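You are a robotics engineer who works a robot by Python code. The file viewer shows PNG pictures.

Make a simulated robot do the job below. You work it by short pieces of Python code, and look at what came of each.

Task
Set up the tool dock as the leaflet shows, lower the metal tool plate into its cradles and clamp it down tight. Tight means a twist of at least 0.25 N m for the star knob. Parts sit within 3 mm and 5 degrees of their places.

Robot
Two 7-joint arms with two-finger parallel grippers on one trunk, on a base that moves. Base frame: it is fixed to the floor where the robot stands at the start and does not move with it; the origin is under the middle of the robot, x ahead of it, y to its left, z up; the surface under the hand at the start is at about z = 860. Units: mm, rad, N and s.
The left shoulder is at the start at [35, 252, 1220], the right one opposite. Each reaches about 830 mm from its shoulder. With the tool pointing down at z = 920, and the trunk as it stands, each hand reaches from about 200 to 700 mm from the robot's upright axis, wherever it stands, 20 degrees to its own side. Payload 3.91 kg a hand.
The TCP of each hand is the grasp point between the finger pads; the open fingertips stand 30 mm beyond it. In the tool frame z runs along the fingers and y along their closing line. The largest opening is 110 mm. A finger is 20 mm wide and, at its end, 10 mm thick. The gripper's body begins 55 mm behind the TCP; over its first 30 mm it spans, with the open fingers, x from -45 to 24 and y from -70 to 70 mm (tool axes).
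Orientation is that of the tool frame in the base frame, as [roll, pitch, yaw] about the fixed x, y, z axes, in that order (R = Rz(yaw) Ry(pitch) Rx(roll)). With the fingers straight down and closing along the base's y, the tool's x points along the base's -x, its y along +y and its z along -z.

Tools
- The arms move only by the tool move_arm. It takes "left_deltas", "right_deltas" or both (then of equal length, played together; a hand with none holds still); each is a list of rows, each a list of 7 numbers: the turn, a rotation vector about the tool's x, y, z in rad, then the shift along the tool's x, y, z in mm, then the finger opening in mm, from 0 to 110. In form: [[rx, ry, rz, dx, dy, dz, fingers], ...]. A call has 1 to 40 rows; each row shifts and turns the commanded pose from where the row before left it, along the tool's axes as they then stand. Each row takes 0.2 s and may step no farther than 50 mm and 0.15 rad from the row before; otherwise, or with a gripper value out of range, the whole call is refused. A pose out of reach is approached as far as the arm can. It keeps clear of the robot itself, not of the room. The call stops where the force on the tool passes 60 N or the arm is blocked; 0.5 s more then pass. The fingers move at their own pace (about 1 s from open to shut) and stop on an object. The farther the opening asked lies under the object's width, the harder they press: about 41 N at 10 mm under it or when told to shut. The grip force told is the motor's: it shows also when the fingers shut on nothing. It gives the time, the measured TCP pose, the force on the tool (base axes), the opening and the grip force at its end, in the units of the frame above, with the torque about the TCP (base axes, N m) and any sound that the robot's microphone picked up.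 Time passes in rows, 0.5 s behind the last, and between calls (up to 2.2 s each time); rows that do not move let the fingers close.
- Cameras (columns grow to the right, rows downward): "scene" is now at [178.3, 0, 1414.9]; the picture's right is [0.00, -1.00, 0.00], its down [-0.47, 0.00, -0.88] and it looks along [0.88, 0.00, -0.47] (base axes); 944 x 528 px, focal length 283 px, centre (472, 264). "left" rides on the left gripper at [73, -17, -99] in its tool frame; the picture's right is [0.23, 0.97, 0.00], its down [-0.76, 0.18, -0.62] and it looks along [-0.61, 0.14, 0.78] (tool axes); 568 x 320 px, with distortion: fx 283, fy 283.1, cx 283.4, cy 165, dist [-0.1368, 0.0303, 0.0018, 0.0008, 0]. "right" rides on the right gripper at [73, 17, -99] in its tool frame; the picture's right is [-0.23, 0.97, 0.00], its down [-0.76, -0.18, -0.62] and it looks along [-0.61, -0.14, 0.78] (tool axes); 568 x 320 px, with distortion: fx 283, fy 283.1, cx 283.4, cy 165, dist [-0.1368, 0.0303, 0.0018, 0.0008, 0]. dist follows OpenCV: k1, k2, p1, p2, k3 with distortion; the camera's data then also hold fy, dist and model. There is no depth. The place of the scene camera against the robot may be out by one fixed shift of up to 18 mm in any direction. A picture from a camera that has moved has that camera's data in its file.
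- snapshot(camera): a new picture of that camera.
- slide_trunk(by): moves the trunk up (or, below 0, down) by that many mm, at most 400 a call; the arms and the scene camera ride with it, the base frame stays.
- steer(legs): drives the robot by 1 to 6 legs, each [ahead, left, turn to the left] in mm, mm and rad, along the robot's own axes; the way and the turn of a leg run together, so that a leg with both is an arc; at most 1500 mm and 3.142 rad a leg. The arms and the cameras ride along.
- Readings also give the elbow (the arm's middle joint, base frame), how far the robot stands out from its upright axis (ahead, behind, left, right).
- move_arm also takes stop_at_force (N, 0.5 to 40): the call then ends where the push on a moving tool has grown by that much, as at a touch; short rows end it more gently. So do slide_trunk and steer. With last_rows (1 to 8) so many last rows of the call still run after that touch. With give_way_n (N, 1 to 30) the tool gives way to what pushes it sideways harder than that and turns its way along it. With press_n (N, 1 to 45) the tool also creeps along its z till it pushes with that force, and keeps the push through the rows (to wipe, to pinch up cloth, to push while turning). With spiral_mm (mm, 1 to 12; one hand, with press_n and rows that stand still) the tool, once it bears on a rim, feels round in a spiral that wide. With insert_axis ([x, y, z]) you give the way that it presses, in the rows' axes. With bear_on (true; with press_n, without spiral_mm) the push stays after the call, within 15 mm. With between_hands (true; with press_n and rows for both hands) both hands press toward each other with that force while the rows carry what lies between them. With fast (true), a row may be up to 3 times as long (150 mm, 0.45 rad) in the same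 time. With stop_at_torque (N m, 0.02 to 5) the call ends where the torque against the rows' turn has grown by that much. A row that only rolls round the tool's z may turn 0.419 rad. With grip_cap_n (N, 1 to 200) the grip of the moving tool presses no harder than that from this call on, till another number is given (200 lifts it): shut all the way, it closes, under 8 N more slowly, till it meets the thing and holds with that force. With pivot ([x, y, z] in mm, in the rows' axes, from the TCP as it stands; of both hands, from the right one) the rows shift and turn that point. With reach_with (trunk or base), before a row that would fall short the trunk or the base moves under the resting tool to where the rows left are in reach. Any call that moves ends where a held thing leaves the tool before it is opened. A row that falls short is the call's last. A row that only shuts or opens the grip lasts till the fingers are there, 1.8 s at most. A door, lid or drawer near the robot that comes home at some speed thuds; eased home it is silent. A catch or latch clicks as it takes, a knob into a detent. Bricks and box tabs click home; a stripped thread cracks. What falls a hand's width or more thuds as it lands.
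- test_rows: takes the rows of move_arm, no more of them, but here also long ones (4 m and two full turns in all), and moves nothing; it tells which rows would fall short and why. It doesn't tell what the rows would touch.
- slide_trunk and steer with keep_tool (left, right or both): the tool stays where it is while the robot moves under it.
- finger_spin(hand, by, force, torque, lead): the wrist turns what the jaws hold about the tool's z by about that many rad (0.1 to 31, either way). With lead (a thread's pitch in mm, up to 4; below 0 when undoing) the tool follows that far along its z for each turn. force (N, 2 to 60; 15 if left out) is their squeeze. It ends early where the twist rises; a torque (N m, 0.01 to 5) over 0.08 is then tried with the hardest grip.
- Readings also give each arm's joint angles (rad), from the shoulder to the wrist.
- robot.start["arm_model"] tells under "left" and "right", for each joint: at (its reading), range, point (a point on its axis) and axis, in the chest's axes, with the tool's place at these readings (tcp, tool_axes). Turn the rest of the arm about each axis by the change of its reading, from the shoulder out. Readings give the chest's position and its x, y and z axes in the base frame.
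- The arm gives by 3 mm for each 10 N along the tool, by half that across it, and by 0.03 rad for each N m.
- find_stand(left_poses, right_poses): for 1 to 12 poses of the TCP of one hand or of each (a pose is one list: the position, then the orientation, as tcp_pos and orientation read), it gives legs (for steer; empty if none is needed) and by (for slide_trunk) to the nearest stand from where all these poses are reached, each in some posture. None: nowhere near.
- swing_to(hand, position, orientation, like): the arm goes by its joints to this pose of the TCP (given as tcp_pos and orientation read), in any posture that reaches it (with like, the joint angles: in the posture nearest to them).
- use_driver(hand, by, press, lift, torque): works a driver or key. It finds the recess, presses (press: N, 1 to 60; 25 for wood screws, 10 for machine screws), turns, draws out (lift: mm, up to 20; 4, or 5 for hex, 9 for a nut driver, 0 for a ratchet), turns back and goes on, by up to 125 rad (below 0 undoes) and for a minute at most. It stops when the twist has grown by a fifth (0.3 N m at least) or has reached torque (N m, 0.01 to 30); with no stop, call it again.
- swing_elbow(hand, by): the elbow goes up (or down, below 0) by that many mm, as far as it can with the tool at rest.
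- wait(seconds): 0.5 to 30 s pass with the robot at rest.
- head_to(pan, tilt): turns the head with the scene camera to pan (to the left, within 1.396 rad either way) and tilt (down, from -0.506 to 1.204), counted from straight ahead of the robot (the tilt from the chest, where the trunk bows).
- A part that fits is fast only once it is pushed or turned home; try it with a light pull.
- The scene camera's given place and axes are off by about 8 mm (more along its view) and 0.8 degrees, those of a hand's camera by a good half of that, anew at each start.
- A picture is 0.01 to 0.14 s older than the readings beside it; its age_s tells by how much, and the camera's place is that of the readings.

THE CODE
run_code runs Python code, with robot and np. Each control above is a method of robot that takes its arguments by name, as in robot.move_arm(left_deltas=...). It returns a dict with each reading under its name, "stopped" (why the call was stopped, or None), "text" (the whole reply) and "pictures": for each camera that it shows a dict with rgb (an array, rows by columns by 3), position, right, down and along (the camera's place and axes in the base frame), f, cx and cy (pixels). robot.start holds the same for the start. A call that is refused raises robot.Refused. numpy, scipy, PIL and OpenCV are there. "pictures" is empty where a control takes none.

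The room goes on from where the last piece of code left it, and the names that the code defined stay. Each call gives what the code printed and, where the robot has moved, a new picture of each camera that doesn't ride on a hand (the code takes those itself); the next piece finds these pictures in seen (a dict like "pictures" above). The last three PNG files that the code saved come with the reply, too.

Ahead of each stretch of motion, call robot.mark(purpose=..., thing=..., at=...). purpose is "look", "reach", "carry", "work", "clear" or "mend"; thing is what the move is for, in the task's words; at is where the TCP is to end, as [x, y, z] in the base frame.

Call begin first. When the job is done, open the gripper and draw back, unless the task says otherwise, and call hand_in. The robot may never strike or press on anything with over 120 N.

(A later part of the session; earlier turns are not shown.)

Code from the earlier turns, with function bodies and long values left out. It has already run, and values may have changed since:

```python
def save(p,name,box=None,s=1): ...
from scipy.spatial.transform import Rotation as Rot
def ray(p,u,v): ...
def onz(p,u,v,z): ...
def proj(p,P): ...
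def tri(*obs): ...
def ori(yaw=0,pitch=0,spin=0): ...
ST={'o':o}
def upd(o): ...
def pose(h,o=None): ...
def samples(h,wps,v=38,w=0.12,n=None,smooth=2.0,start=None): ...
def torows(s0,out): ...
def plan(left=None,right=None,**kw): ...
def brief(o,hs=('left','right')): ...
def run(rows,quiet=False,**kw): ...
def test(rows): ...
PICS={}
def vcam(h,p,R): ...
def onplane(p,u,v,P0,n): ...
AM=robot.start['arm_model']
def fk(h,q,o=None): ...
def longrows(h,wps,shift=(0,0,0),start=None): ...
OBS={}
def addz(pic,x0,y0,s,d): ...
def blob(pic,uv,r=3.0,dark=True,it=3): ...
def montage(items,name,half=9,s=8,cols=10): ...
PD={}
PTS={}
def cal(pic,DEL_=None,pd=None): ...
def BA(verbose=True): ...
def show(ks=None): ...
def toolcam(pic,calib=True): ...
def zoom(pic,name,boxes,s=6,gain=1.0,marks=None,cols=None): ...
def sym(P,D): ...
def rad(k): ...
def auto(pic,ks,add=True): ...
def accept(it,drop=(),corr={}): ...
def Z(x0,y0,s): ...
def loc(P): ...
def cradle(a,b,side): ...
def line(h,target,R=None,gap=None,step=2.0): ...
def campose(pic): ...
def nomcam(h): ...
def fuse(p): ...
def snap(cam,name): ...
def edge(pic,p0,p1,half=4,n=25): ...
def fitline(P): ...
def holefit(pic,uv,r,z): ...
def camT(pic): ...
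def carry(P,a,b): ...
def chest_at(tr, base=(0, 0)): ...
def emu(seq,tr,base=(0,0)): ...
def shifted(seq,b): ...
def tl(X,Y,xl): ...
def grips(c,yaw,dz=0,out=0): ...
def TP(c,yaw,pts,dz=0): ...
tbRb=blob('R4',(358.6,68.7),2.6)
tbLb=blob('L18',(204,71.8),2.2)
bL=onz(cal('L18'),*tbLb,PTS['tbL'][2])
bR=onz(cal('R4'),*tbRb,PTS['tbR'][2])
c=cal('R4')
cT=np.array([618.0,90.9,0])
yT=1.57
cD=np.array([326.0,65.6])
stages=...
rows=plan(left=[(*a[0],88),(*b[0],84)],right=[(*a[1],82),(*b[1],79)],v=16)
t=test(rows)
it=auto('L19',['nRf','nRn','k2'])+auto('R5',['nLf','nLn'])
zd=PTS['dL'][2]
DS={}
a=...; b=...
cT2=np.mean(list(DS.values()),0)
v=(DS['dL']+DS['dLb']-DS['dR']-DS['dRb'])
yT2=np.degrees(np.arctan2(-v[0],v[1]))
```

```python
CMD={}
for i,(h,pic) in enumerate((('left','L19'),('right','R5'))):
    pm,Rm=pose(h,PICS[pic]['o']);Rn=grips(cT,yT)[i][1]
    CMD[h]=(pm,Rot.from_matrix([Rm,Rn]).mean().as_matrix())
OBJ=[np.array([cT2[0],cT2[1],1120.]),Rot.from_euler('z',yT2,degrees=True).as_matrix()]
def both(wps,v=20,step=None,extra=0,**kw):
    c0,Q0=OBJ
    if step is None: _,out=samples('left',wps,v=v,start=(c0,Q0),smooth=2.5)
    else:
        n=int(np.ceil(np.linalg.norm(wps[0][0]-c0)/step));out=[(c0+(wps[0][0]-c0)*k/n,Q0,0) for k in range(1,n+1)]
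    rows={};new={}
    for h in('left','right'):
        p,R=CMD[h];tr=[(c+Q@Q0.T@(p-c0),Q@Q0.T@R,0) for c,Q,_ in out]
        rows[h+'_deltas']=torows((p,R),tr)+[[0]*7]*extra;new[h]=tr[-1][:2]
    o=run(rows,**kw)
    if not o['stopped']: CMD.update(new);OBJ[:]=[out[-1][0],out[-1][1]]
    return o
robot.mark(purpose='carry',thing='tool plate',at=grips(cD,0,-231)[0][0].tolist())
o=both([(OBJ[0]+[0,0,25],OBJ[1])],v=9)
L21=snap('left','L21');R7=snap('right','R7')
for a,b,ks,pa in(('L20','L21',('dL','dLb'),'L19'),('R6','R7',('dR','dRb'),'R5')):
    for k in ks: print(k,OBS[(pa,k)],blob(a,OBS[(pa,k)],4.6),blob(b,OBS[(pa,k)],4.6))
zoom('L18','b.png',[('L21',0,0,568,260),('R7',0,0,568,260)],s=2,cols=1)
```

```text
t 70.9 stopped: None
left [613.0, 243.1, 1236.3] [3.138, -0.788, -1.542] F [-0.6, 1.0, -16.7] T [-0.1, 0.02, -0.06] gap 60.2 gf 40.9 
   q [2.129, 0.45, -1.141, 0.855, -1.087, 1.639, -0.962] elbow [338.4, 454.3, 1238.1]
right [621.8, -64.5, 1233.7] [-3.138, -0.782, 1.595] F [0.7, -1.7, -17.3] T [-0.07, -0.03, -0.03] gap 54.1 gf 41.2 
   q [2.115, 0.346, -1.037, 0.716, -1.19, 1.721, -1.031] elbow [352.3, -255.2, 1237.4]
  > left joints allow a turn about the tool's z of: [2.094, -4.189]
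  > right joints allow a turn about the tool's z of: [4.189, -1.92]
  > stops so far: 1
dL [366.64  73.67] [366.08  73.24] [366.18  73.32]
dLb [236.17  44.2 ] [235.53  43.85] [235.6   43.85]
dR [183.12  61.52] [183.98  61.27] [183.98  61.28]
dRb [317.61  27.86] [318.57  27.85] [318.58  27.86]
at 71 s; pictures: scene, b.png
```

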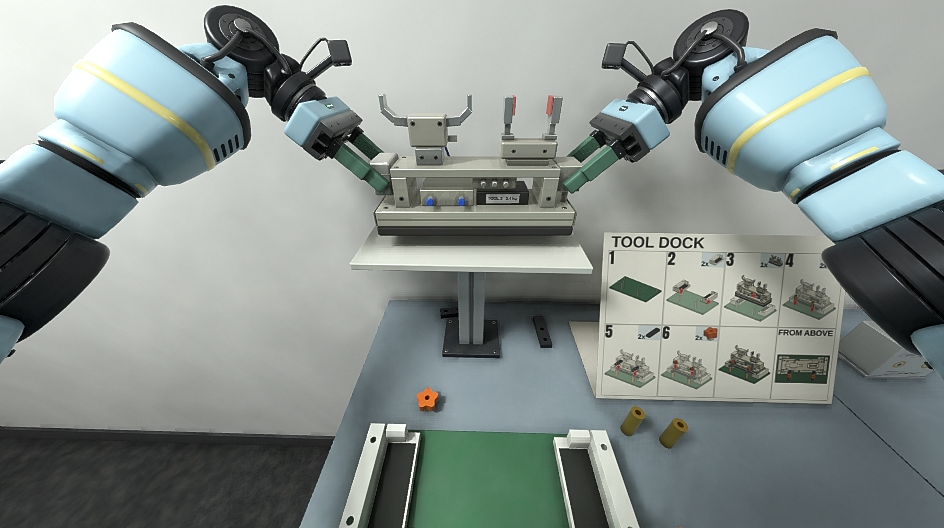

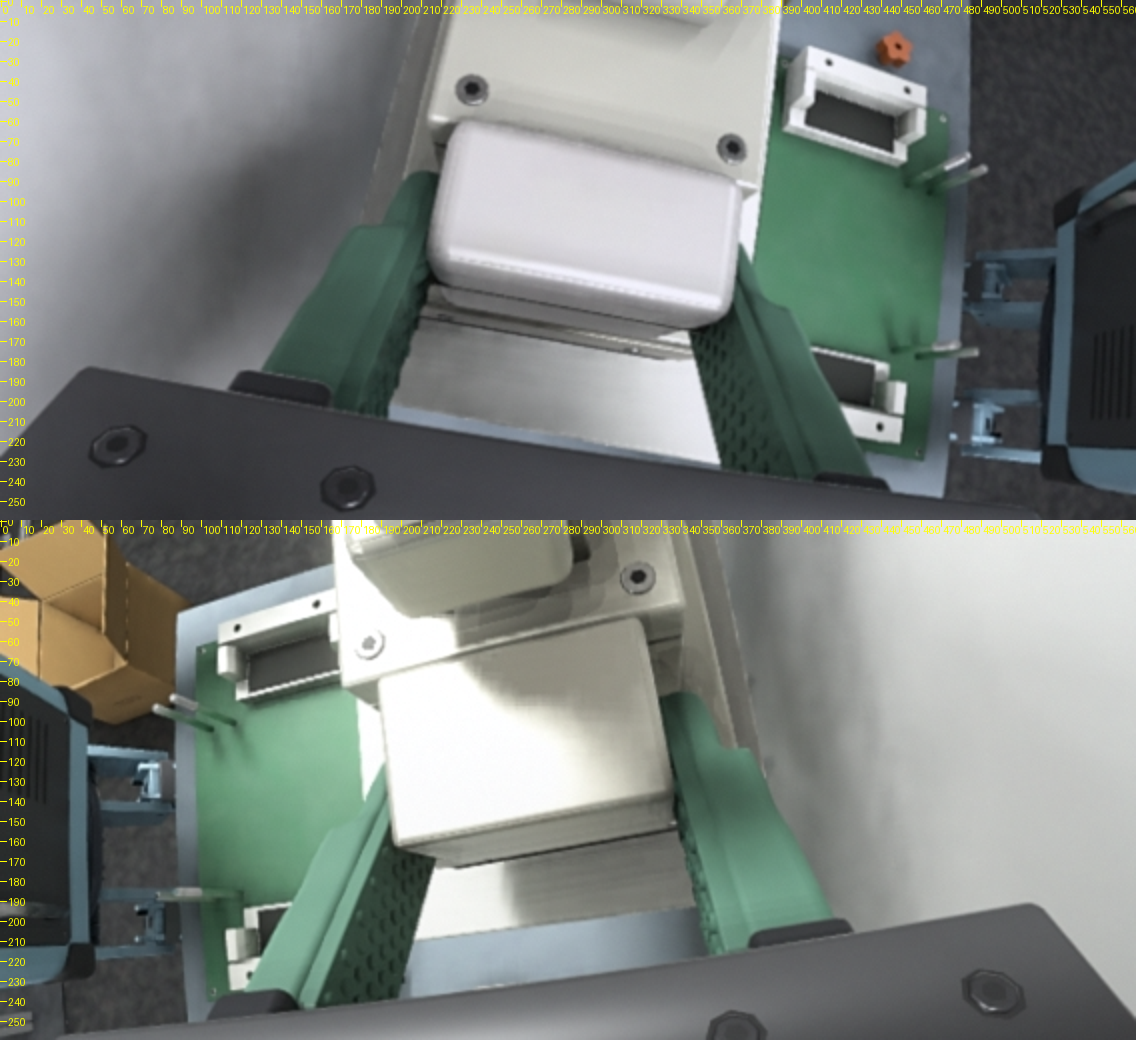

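```python
I3=np.eye(3)
o=both([((435,76,1143),Rot.from_euler('z',0.6,degrees=True).as_matrix()),((340,66.5,1020),I3),((326.0,65.6,933),I3,0,14)],v=20)
L22=snap('left','L22');R8=snap('right','R8');S13=snap('scene','S13')
ks=['nLf','nLn','nRf','nRn','sBL','sBR','sFL','sFR','k1','k2','sp1','stL','stR','poL','poR']
zoom('L18','b.png',[('L22',0,0,568,260),('R8',0,0,568,260)],s=3,cols=1,marks={k:proj(cal(k),[PTS[j] for j in ks]) for k in('L22','R8')})
```

```text
t 77.1 stopped: None
left [325.5, 217.2, 1026.1] [3.14, -0.784, -1.568] F [-0.1, -1.1, -16.9] T [-0.05, -0.03, 0.0] gap 60.2 gf 41.0 
   q [1.63, 1.159, -1.248, 2.396, -1.344, 0.948, -0.445] elbow [185.4, 624.9, 1132.2]
right [324.5, -89.4, 1022.9] [-3.141, -0.786, 1.569] F [0.3, 0.9, -16.9] T [0.01, -0.01, -0.04] gap 54.1 gf 41.7 
   q [1.407, 1.251, -1.009, 2.381, -1.269, 1.025, -0.583] elbow [153.0, -477.3, 1119.2]
  > left joints allow a turn about the tool's z of: [2.443, -3.491]
  > right joints allow a turn about the tool's z of: [3.665, -2.443]
  > stops so far: 1
at 77 s; pictures: scene, b.png
```

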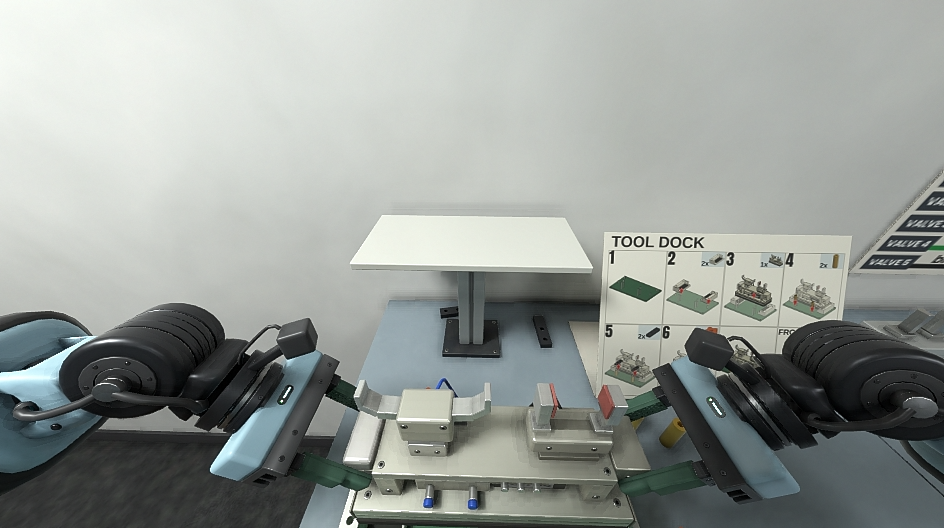

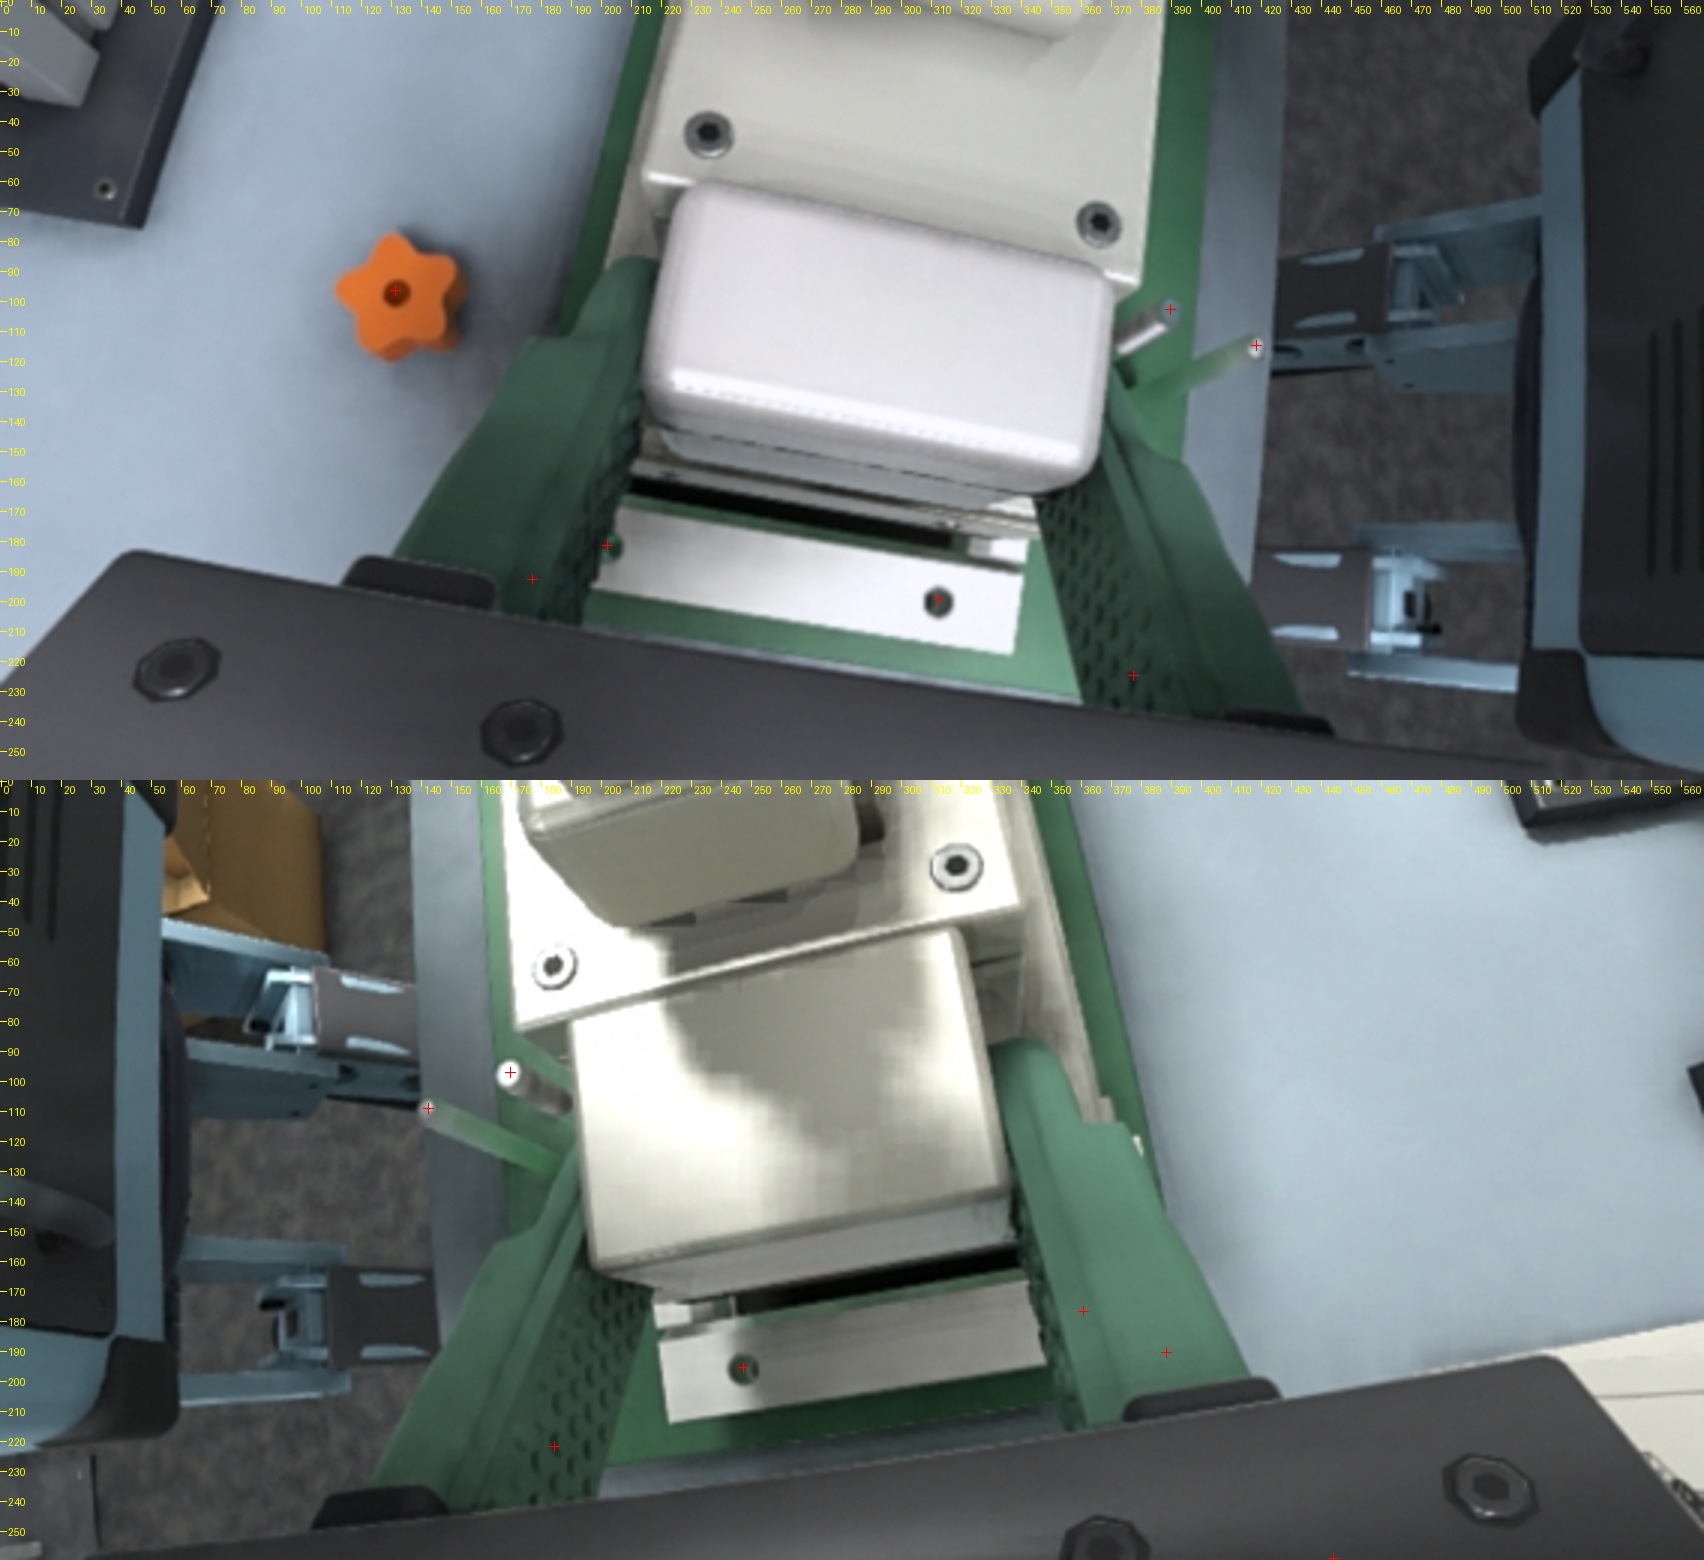

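```python
OBS[('L22','nLn')]=np.array([938/3-.5,602/3-.5]);OBS[('R8','nRn')]=np.array([744/3-.5,(1369-780)/3-.5])
OBS[('L22','fFL')]=blob('L22',(34.5,62.5),2.5);it=auto('L22',['k1'])
OBS[('R8','stR')]=blob('R8',(169,97.5),5.5,dark=False);OBS[('L22','poL')]=np.array([1256/3-.5,347/3-.5]);OBS[('R8','poR')]=np.array([427/3-.5,(1110-780)/3-.5])
BA(False);print(PD['L22'],PD['R8']);show(['nLf','nLn','nRf','nRn','stL','stR','poL','poR','k1'])
zd2=zd-(1212.2-1026.1)
for pic,pa,ks in(('L22','L19',('dL','dLb')),('R8','R5',('dR','dRb'))):
    P=[onz(cal(pic),*blob(pic,OBS[(pa,k)],4.6),zd2) for k in ks];print(pic,P,np.mean(P,0),np.linalg.norm(P[0]-P[1]))
print((PTS['nLf']+PTS['nLn'])/2,(PTS['nRf']+PTS['nRn'])/2)
```

```text
[ 0.11 -0.27  0.21 -0.   -0.   -0.  ] [ 0.07  0.17 -0.06  0.   -0.   -0.  ]
nLf [371.4 232.3 912.9] [0.4 0.4 0.6]
nLn [281.6 232.  912.8] [0.4 0.4 0.8]
nRf [ 370.6 -101.   912.9] [0.4 0.4 0.6]
nRn [ 280.5 -100.8  912.9] [0.4 0.4 0.6]
stL [244.2 153.  954.4] [0.4 0.4 0.7]
stR [243.8 -22.4 954.4] [0.4 0.4 0.7]
poL [213.9 153.3 946.3] [0.4 0.4 0.7]
poR [214.3 -22.5 946.3] [0.4 0.4 0.7]
k1 [452.5 168.3 887. ] [0.3 0.3 0.6]
L22 [array([ 296.89,  177.08, 1032.55]), array([ 353.33,  177.24, 1032.55])] [ 325.11  177.16 1032.55] 56.43903749147495
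R8 [array([ 296.55,  -45.63, 1032.55]), array([ 353.04,  -45.71, 1032.55])] [ 324.79  -45.67 1032.55] 56.49503526021399
[326.52 232.17 912.87] [ 325.54 -100.91  912.91]
at 77 s; pictures: none, as the robot has not moved
```

```python
c0,Q0=OBJ;Q1=Rot.from_euler('z',-0.06,degrees=True).as_matrix()
tr=[(c0+[0.5,0,-3],Q0),(c0+[1.1,-0.1,-7],Q1)]+[(c0+[1.1,-0.1,-dz],Q1) for dz in (11,15,19,23,27,31,34,37,39.5,41.5,43,44.5,46,47.5,49,50.5)]
rows={}
for h in('left','right'):
    p,R=CMD[h];rows[h+'_deltas']=torows((p,R),[(c+Q@Q0.T@(p-c0),Q@Q0.T@R,0) for c,Q in tr])
o=run(rows,stop_at_force=13)
L23=snap('left','L23');R9=snap('right','R9')
zoom('L18','b.png',[('L23',100,0,468,260),('R9',100,0,468,260)],s=3,cols=1)
```

```text
t 81.4 stopped: stopped in row 18 (left hand): the force on the tool changed by as much as was asked; the commanded pose now lies on the row's line, as far along as the tool got
left [326.5, 216.8, 980.6] [3.141, -0.783, -1.571] F [0.3, -4.0, -13.7] T [0.06, -0.05, -0.06] gap 60.2 gf 41.1 
   q [1.525, 1.15, -1.299, 2.368, -1.445, 0.887, -0.504] elbow [181.7, 627.9, 1113.1]
right [325.4, -89.7, 976.7] [3.141, -0.786, 1.568] F [-0.1, 2.5, -14.3] T [0.04, -0.1, -0.15] gap 54.1 gf 41.0 
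   q [1.302, 1.244, -1.065, 2.354, -1.365, 0.951, -0.649] elbow [146.8, -477.7, 1105.3]
  > left joints allow a turn about the tool's z of: [2.443, -3.491]
  > right joints allow a turn about the tool's z of: [3.665, -2.269]
  > stops so far: 1
  > stopped in row 18 (left hand): the force on the tool changed by as much as was asked; the commanded pose now lies on the row's line, as far along as the tool got
at 81 s; pictures: scene, b.png
```

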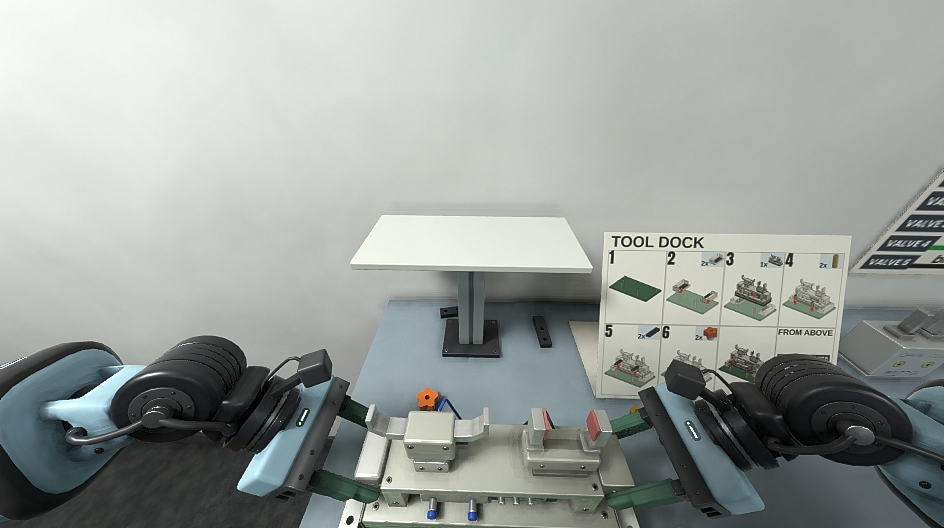

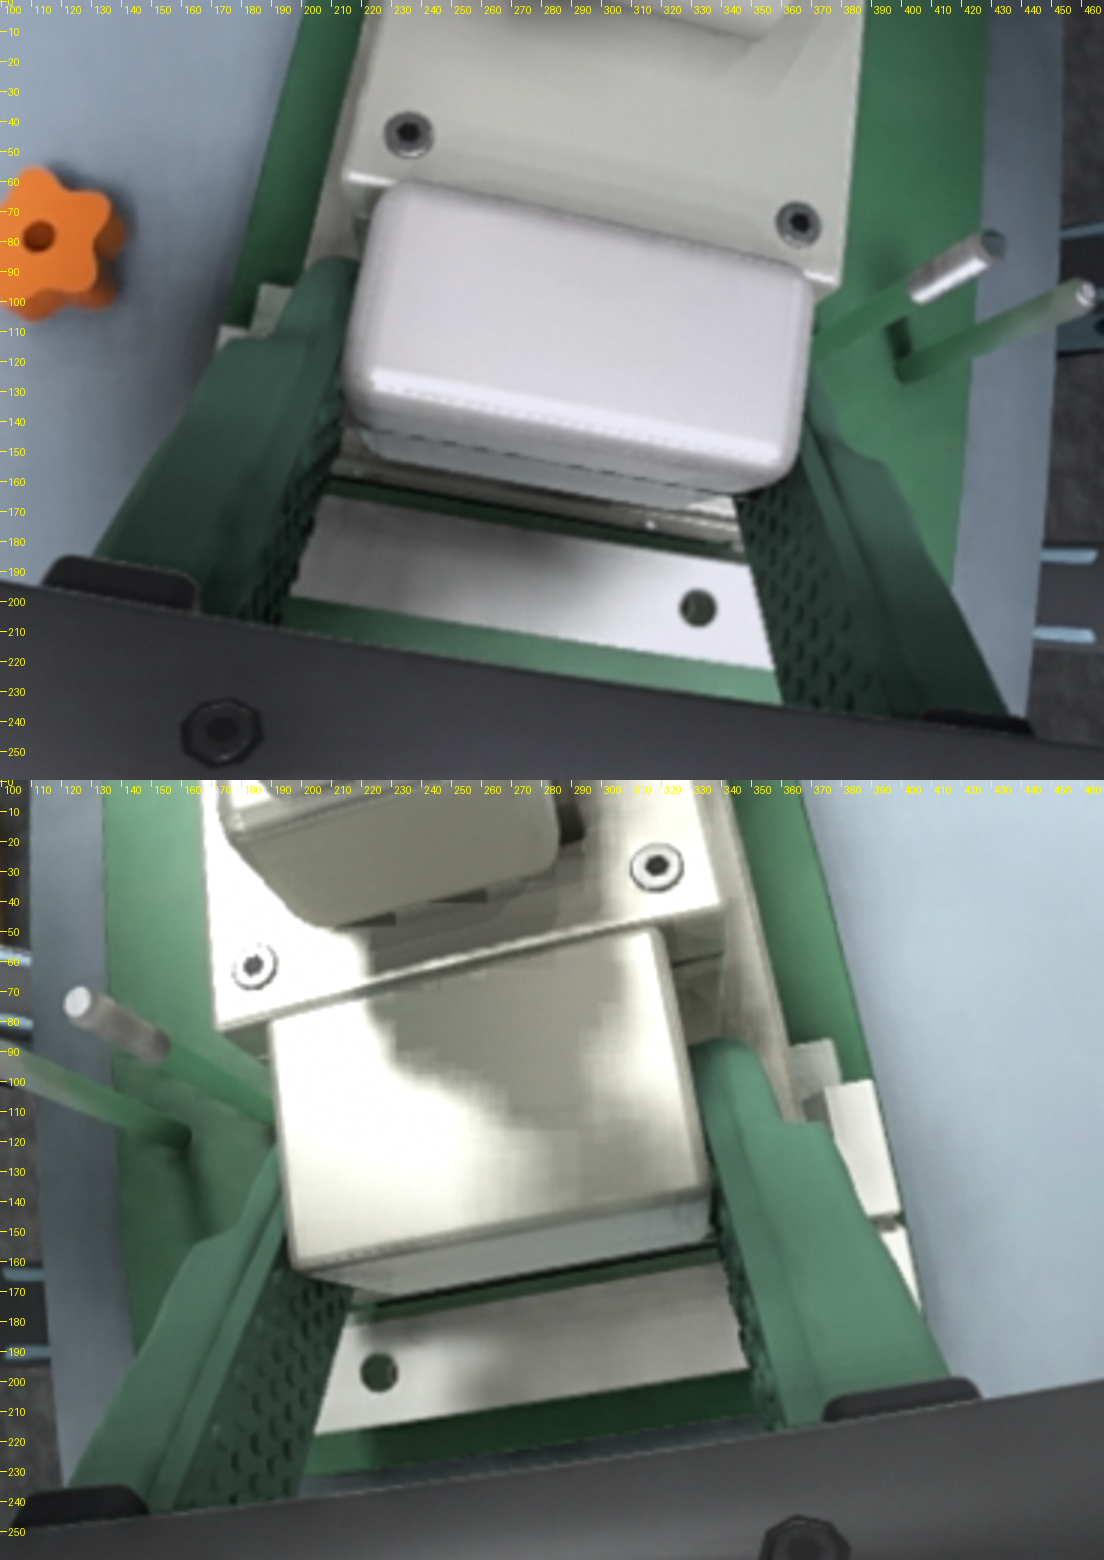

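```python
rows={}
for h in('left','right'):
    p,R=pose(h);rows[h+'_deltas']=torows((p,R),[(p+[0,0,-0.9],R,0),(p+[0,0,-1.8],R,0)])
o=run(rows)
robot.mark(purpose='clear',thing='tool plate',at=grips(cD,0,-231,60)[0][0].tolist())
if max(abs(o['left_ft_force'][2]),abs(o['right_ft_force'][2]))<12:
    o=run({'left_deltas':[[0,0,0,0,0,0,84]],'right_deltas':[[0,0,0,0,0,0,78]]})
P_=lambda pic,X,Y,s=3:(cal(pic),X/s-.5,Y/s-.5)
print('leaf BL',tri(P_('R3',980,1532-960),P_('R4',746,1570-960),P_('L8',1088,153),(cal('S12'),595.5,398)))
print('leaf TL',tri(P_('R3',1683,1426-960),(cal('S12'),604,233),(cal('S5'),554.5,174),(cal('S9'),593,166)))
print('leaf back',onz(*P_('R4',1063,1530-960),860),onz(*P_('L3',1635,66),860))
show(['aN','aM','bN','bM','fBL','fBR'])
zs_=PTS['aN'][2]
print('strapB',[onz(*P_('L4',X,Y),zs_).round(1) for X,Y in[(1074,290),(1350,316),(1367,392)]],onz(cal('L5'),130+1280/5-.5,135/5-.5,zs_),onz(cal('L5'),130+1303/5-.5,260/5-.5,zs_))
print('strapA',[onz(*P_('L11',X,Y),zs_).round(1) for X,Y in[(560,34),(541,108),(193,55)]])
print('foot',[onz(cal('L5'),130+X/5-.5,Y/5-.5,PTS['fBL'][2]-1.5).round(1) for X,Y in[(1402,356),(1385,1010)]])
q=cal('TL')
for X,Y in [(125,549),(1548,763),(0,683),(1683,958)]: print('rail',onplane(q,X/3-.5,Y/3-.5,(23,0,0),np.array([1,0,0.])))
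zoom('L4','a.png',[('L4',340,85,470,165),('L11',55,0,200,55)],s=10,gain=2,cols=1)
```

```text
t 82.0 stopped: None
left [326.5, 216.8, 980.6] [3.141, -0.783, -1.571] F [0.9, -3.9, -8.7] T [0.26, 0.06, -0.06] gap 60.2 gf 41.1 
   q [1.524, 1.15, -1.299, 2.367, -1.445, 0.885, -0.504] elbow [181.7, 627.9, 1113.1]
right [325.4, -89.7, 976.7] [3.141, -0.786, 1.568] F [0.4, 2.1, -11.6] T [-0.04, -0.01, -0.03] gap 54.1 gf 40.9 
   q [1.302, 1.243, -1.065, 2.354, -1.365, 0.951, -0.649] elbow [146.8, -477.7, 1105.3]
  > left joints allow a turn about the tool's z of: [2.443, -3.491]
  > right joints allow a turn about the tool's z of: [3.665, -2.269]
  > stops so far: 1
t 84.2 stopped: None
left [326.3, 216.9, 980.6] [3.139, -0.783, -1.571] F [-0.8, 0.1, -1.0] T [0.0, 0.03, 0.01] gap 83.7 gf 0.0 
   q [1.522, 1.147, -1.297, 2.363, -1.443, 0.888, -0.504] elbow [182.9, 625.5, 1113.2]
right [326.3, -89.7, 976.8] [-3.14, -0.786, 1.568] F [-0.5, -0.3, -0.4] T [0.02, 0.0, 0.0] gap 78.0 gf 0.0 
   q [1.299, 1.241, -1.065, 2.349, -1.365, 0.951, -0.653] elbow [146.0, -475.1, 1106.4]
  > left joints allow a turn about the tool's z of: [2.443, -3.491]
  > right joints allow a turn about the tool's z of: [3.665, -2.269]
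  > stops so far: 1
leaf BL (array([ 471.3, -135.1,  865.5]), [0.7, 0.3, 0.6, 1.0])
leaf TL (array([ 623.6, -136.2, 1123.7]), [1.5, 0.7, 0.3, 0.8])
leaf back [ 664.68 -134.97  860.  ] [ 667.75 -139.72  860.  ]
aN [599.9 -66.  873. ] [0.4 0.4 0.6]
aM [630.  -64.4 872.9] [0.5 0.4 0.6]
bN [680.5 159.7 873. ] [0.6 0.4 0.6]
bM [687.2 130.  873. ] [0.7 0.6 0.7]
fBL [646.7 145.9 872.7] [0.6 0.4 0.7]
fBR [647.2  44.1 872.6] [0.6 0.4 0.7]
strapB [array([689.4, 175.3, 873. ]), array([706.8,  92. , 873. ]), array([684.2,  87.5, 873. ])] [688.85 175.58 872.97] [665.7  171.08 872.97]
strapA [array([587.1, -78.5, 873. ]), array([584.3, -55.2, 873. ]), array([670. , -50.2, 873. ])]
foot [array([655.7, 153.4, 871.2]), array([557.5, 152.9, 871.2])]
rail [ 23.   -54.88 -56.84]
rail [ 23.    54.94 -56.75]
rail [ 23.   -54.95 -68.15]
rail [ 23.    55.31 -73.14]
at 84 s; pictures: scene, a.png
```

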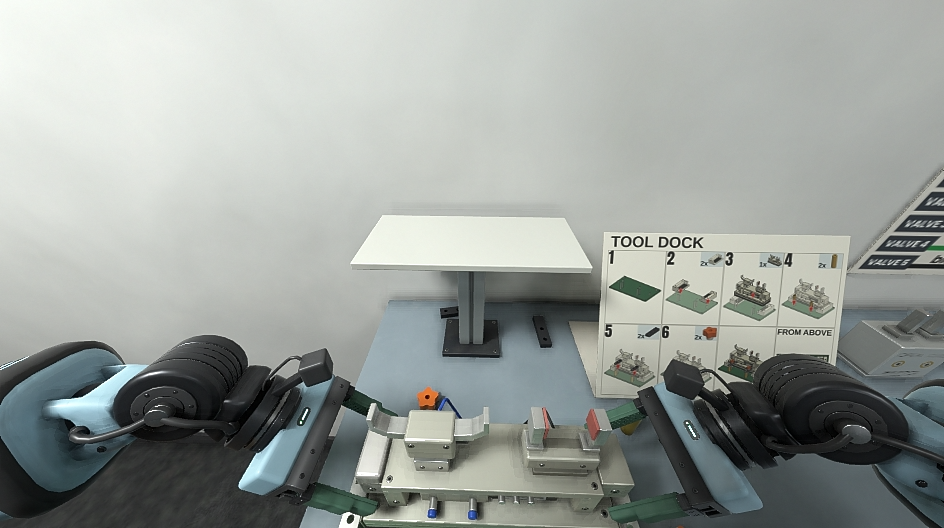

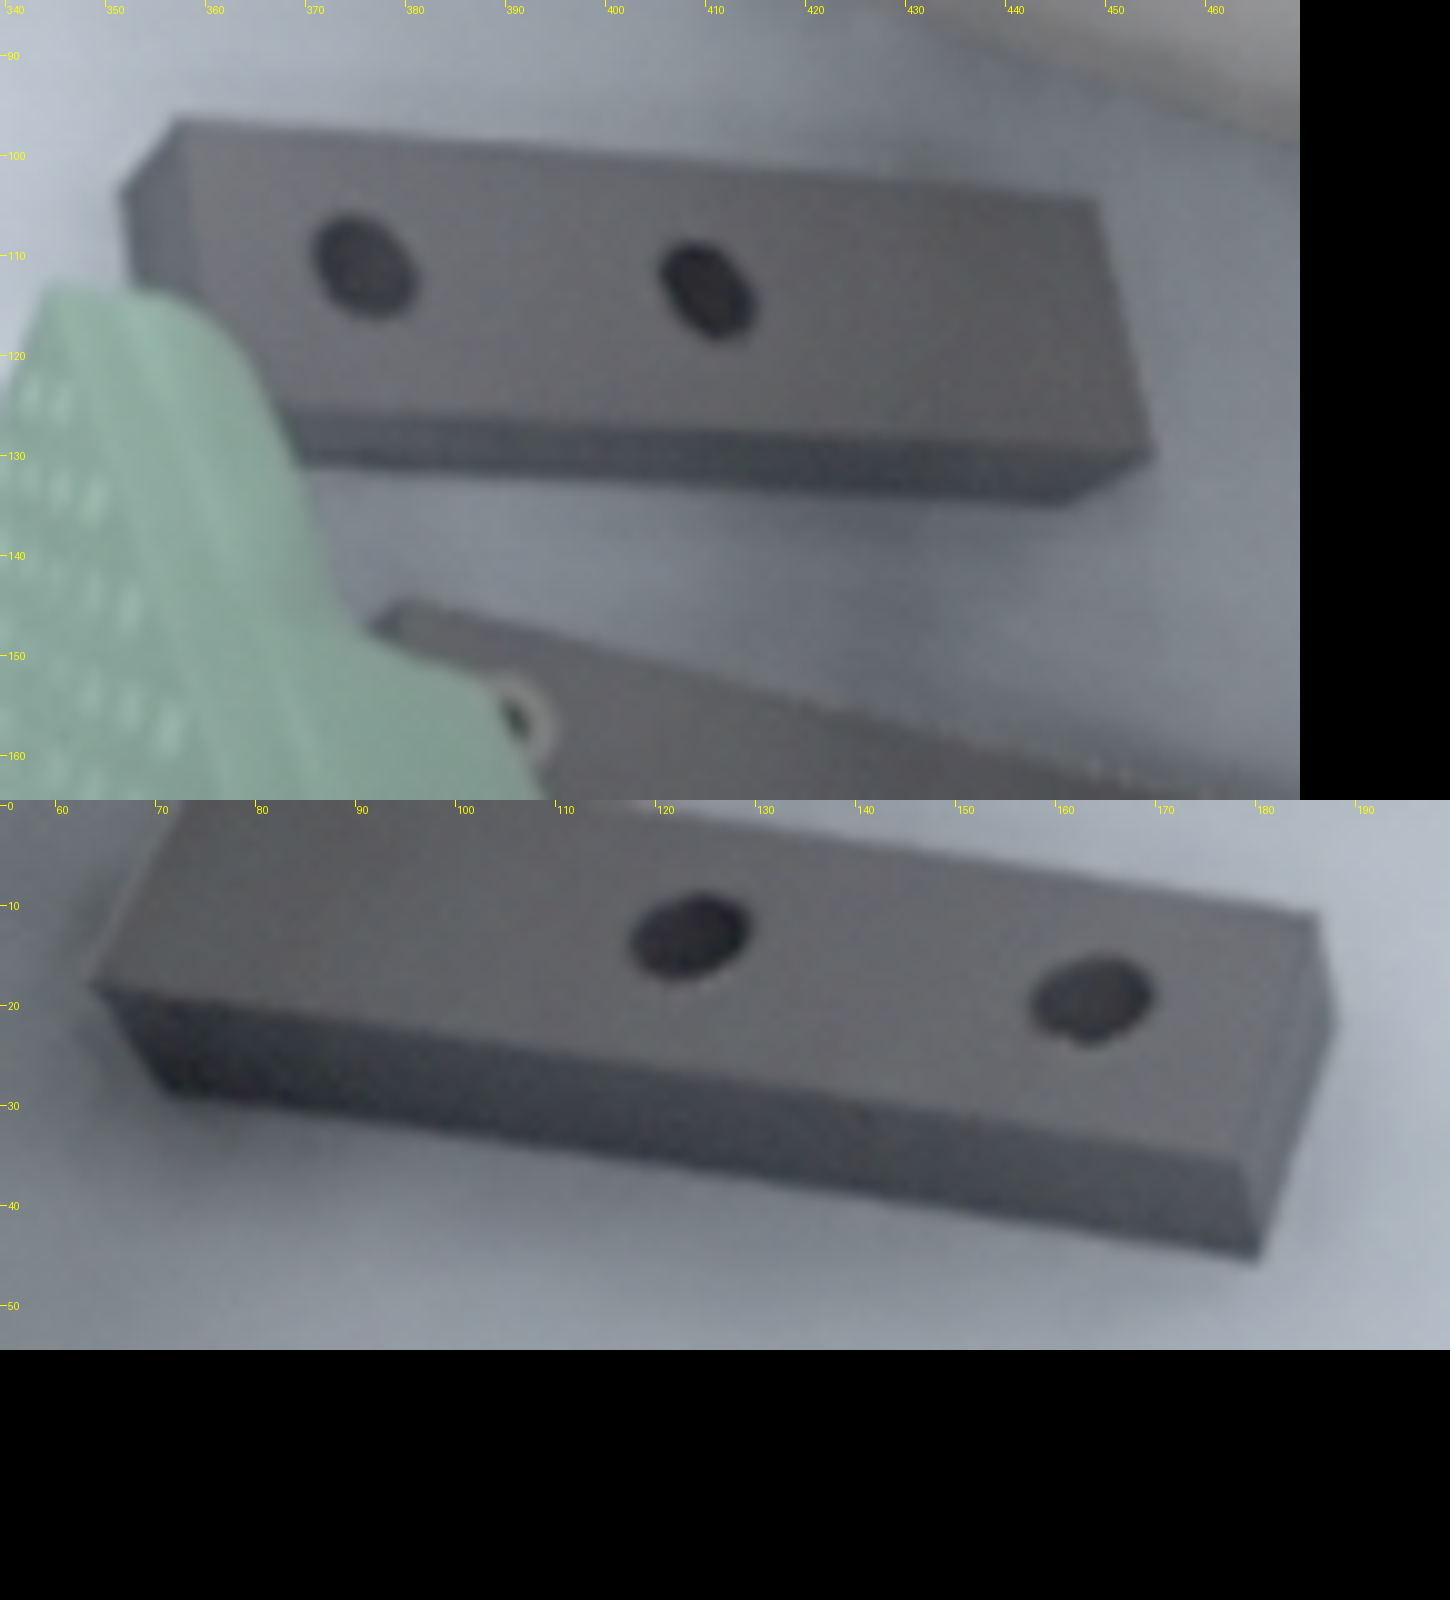

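```python
BOX=dict(shelf=([515,-83,1109],[700,274,1122]),post=([584,74,860],[626,116,1110]),foot=([555,35,860],[656,155,872]),wall=([734,-900,0],[800,900,2000]),table=([151,-1500,820],[735,314,860]),
 plate=([191,-125,860],[406,255,873]),crL=([258,170,873],[395,244,913]),crR=([258,-113,873],[395,-39,913]),tbase=([276,-85,889],[376,216,929]),deck=([291,-54,929],[361,185,986]),
 blkL=([296,185,945],[356,216,993]),blkR=([299,-91,950],[353,-54,987]),ang=([307,104,986],[345,157,1049]),angj=([316,65,1035],[336,192,1074]),par=([307,-49,986],[345,29,1018]),parj=([316,-49,1018],[336,29,1072]),
 blue=([276,78,936],[292,135,950]),stL=([240,149,873],[248,157,955]),stR=([240,-26,873],[248,-18,955]),poL=([210,149,873],[218,157,947]),poR=([210,-26,873],[218,-18,947]))
for i in range(9): BOX['leaf%d'%i]=([471+17*i,-550,860+29*i],[668,-135,889+29*i])
def tool_spheres(h,gap):
    S=[];s=1 if h=='right' else -1
    for y in np.linspace(-47,47,7):
        for x in(-16,16):
            for z in(-64,-90): S.append((x,y,z,8.5,'rail'))
    for y in(-12,12):
        for z in(-85,-105): S.append((-35,y,z,11,'bulge'))
    S+=[(0,0,-125,42,'flange'),(0,0,-155,42,'flange'),(80,17*s,-108,24,'cam'),(55,12*s,-120,14,'cam')]
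    for sg in(-1,1):
        for x in(-5,5):
            S.append((x,sg*(gap/2+5),25,5,'tip'))
        for z in(5,-15,-35): S.append((0,sg*(gap/2+7),z,9.5,'finger'))
    return S
def ik(h,p,R,q,o=None):
    q=np.array(q,float);rg=np.array(AM[h]['range'])
    for _ in range(30):
        t,Q,pts,axs=fk(h,q,o);e=np.r_[(p-t)/300,Rot.from_matrix(R@Q.T).as_rotvec()]
        if np.abs(e).max()<1e-3: break
        J=np.vstack([np.cross(axs,t-pts).T/300,axs.T])
        q=np.clip(q+J.T@np.linalg.solve(J@J.T+1e-3*np.eye(6),e),rg[:,0],rg[:,1])
    return q
def arm_spheres(E,W): return [(E+(W-E)*t,r,'arm') for t,r in zip(np.linspace(0,1,9),[62,52,46,50,54,54,50,44,50])]
def clearance(S,skip=()):
    out={}
    for n,(lo,hi) in BOX.items():
        if n in skip: continue
        for c,r,part in S:
            d=np.linalg.norm(np.maximum(0,np.maximum(np.array(lo)-c,c-np.array(hi))))-r;k=(part,n.rstrip('0123456789'))
            if d<out.get(k,1e9): out[k]=d
    return out
def check(h,wps,lim=15,o=None,start=None,q=None,**kw):
    o=o or ST['o'];s0,out=samples(h,wps,start=start,**kw);q=o[h+'_joint angles'] if q is None else q;worst={}
    for i,(p,R,g) in enumerate(out):
        q=ik(h,p,R,q,o);f=fk(h,q,o)
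        S=[(p+R@np.array(s[:3]),s[3],s[4]) for s in tool_spheres(h,max(g,20))]+arm_spheres(f[2][3],f[2][5])
        for k,d in clearance(S).items():
            if d<worst.get(k,(1e9,))[0]: worst[k]=(round(d),i+1)
    print(h,len(out),'rows; end q',q.round(2),'elbow',f[2][3].round(),'err',np.linalg.norm(f[0]-p).round(1),{k:v for k,v in worst.items() if v[0]<(lim*2.5 if k[0]=='arm' else lim)})
    return q
def nowclear(h,lim=40):
    f=fk(h,ST['o'][h+'_joint angles']);print(h,{k:round(v) for k,v in clearance(arm_spheres(f[2][3],f[2][5])).items() if v<lim})
PS=50;RB=ori(-71,PS,180);cB=(PTS['bN']+PTS['bM'])/2
def tcp_for_tip(c,R,ztip): return np.array([c[0],c[1],ztip])-R@[-10,0,30]
gB=tcp_for_tip(cB,RB,862.5);print(gB)
pl,Rl=pose('left');pr,Rr=pose('right');RV=ori(0,0,0)
wl=[(pl-48*Rl[:,2],Rl,84),((490,280,975),ori(-80,48,180),50),((655,235,935),RB,38),(gB+[0,2,26],RB,36)]
wr=[(pr-48*Rr[:,2],Rr,78),((365,-190,1012),ori(45,22,112.5),55),((*PTS['sp2'][:2],968),RV,40)]
check('left',wl+[(gB,RB,34)]);check('right',wr+[((*PTS['sp2'][:2],922),RV,38)])
test(plan(left=wl+[(gB,RB,34)],right=wr+[((*PTS['sp2'][:2],922),RV,38)]))
print([np.round(w[1][:,0],2) for w in wr],[np.round(w[1][:,2],2) for w in wr])
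```

```text
[678.44 160.49 889.44]
left 16 rows; end q [ 1.59  0.27 -1.23  0.73 -1.21  0.93 -1.13] elbow [ 343.  397. 1061.] err 0.2 {('cam', 'shelf'): (3, 9), ('arm', 'shelf'): (34, 14), ('tip', 'foot'): (2, 16), ('finger', 'foot'): (5, 16), ('tip', 'table'): (5, 16), ('tip', 'blkL'): (7, 2), ('finger', 'blkL'): (10, 1)}
right 22 rows; end q [ 1.48  1.1  -1.18  2.08 -1.78  1.63 -2.22] elbow [ 195. -454. 1102.] err 0.1 {('tip', 'blkR'): (11, 2), ('finger', 'blkR'): (9, 1)}
22 rows: every row is in reach
[array([0.  , 0.71, 0.71]), array([-0.4 ,  0.9 ,  0.14]), array([-1.,  0.,  0.])] [array([ 0.  ,  0.71, -0.71]), array([ 0.26,  0.26, -0.93]), array([ 0.,  0., -1.])]
at 84 s; pictures: scene
```

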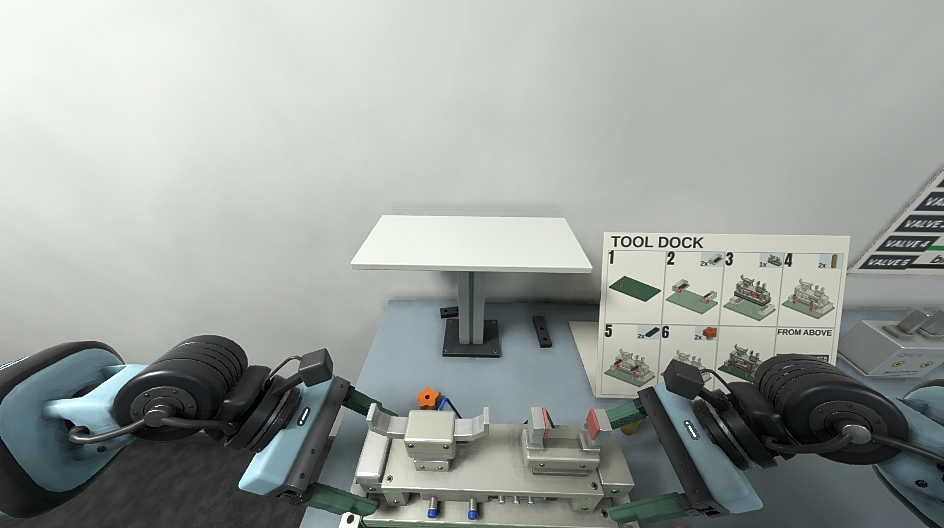

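```python
wl=[(pl-50*Rl[:,2],Rl,84),((400,285,990),ori(-85,47,180),70),((480,282,945),ori(-80,49,180),50),((640,245,922),RB,38),((670,185,915),RB,36)]
check('left',wl);rows=plan(left=wl,right=wr,v=34);t=test(rows)
if 'every row' in t['text']:
    robot.mark(purpose='reach',thing='strap and spacer',at=gB.tolist())
    o=run(rows);nowclear('left',70)
    L24=snap('left','L24');R10=snap('right','R10');S14=snap('scene','S14')
    ks=['bN','bM','fBL','fFL','fBR','sp1','sp2','aN','aM','sBR','k2','nRf','fFR']
    zoom('L18','b.png',[('L24',0,0,568,260),('R10',0,0,568,260)],s=3,cols=1,marks={k:proj(cal(k),[PTS[j] for j in ks]) for k in('L24','R10')})
```

```text
left 15 rows; end q [ 1.61  0.39 -1.25  0.89 -1.21  0.94 -1.05] elbow [ 336.  434. 1071.] err 0.2 {('arm', 'shelf'): (37, 15), ('tip', 'blkL'): (8, 2), ('finger', 'blkL'): (10, 1)}
20 rows: every row is in reach
t 88.8 stopped: None
left [671.0, 186.8, 914.0] [-3.141, -0.871, -1.244] F [0.0, 0.7, 0.1] T [0.01, 0.02, 0.0] gap 35.9 gf 0.0 
   q [1.606, 0.38, -1.237, 0.869, -1.213, 0.949, -1.068] elbow [335.3, 430.2, 1068.2]
right [403.4, -225.9, 967.1] [-3.14, 0.004, -3.141] F [-0.6, 0.0, -0.2] T [0.02, -0.02, 0.0] gap 40.9 gf 0.1 
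   q [1.548, 1.105, -1.124, 2.098, -1.703, 1.717, -2.201] elbow [200.9, -454.7, 1114.2]
  > left joints allow a turn about the tool's z of: [1.92, -4.712]
  > right joints allow a turn about the tool's z of: [5.236, -0.698]
  > stops so far: 1
left {('arm', 'shelf'): 40, ('arm', 'wall'): 60}
at 89 s; pictures: scene, b.png
```

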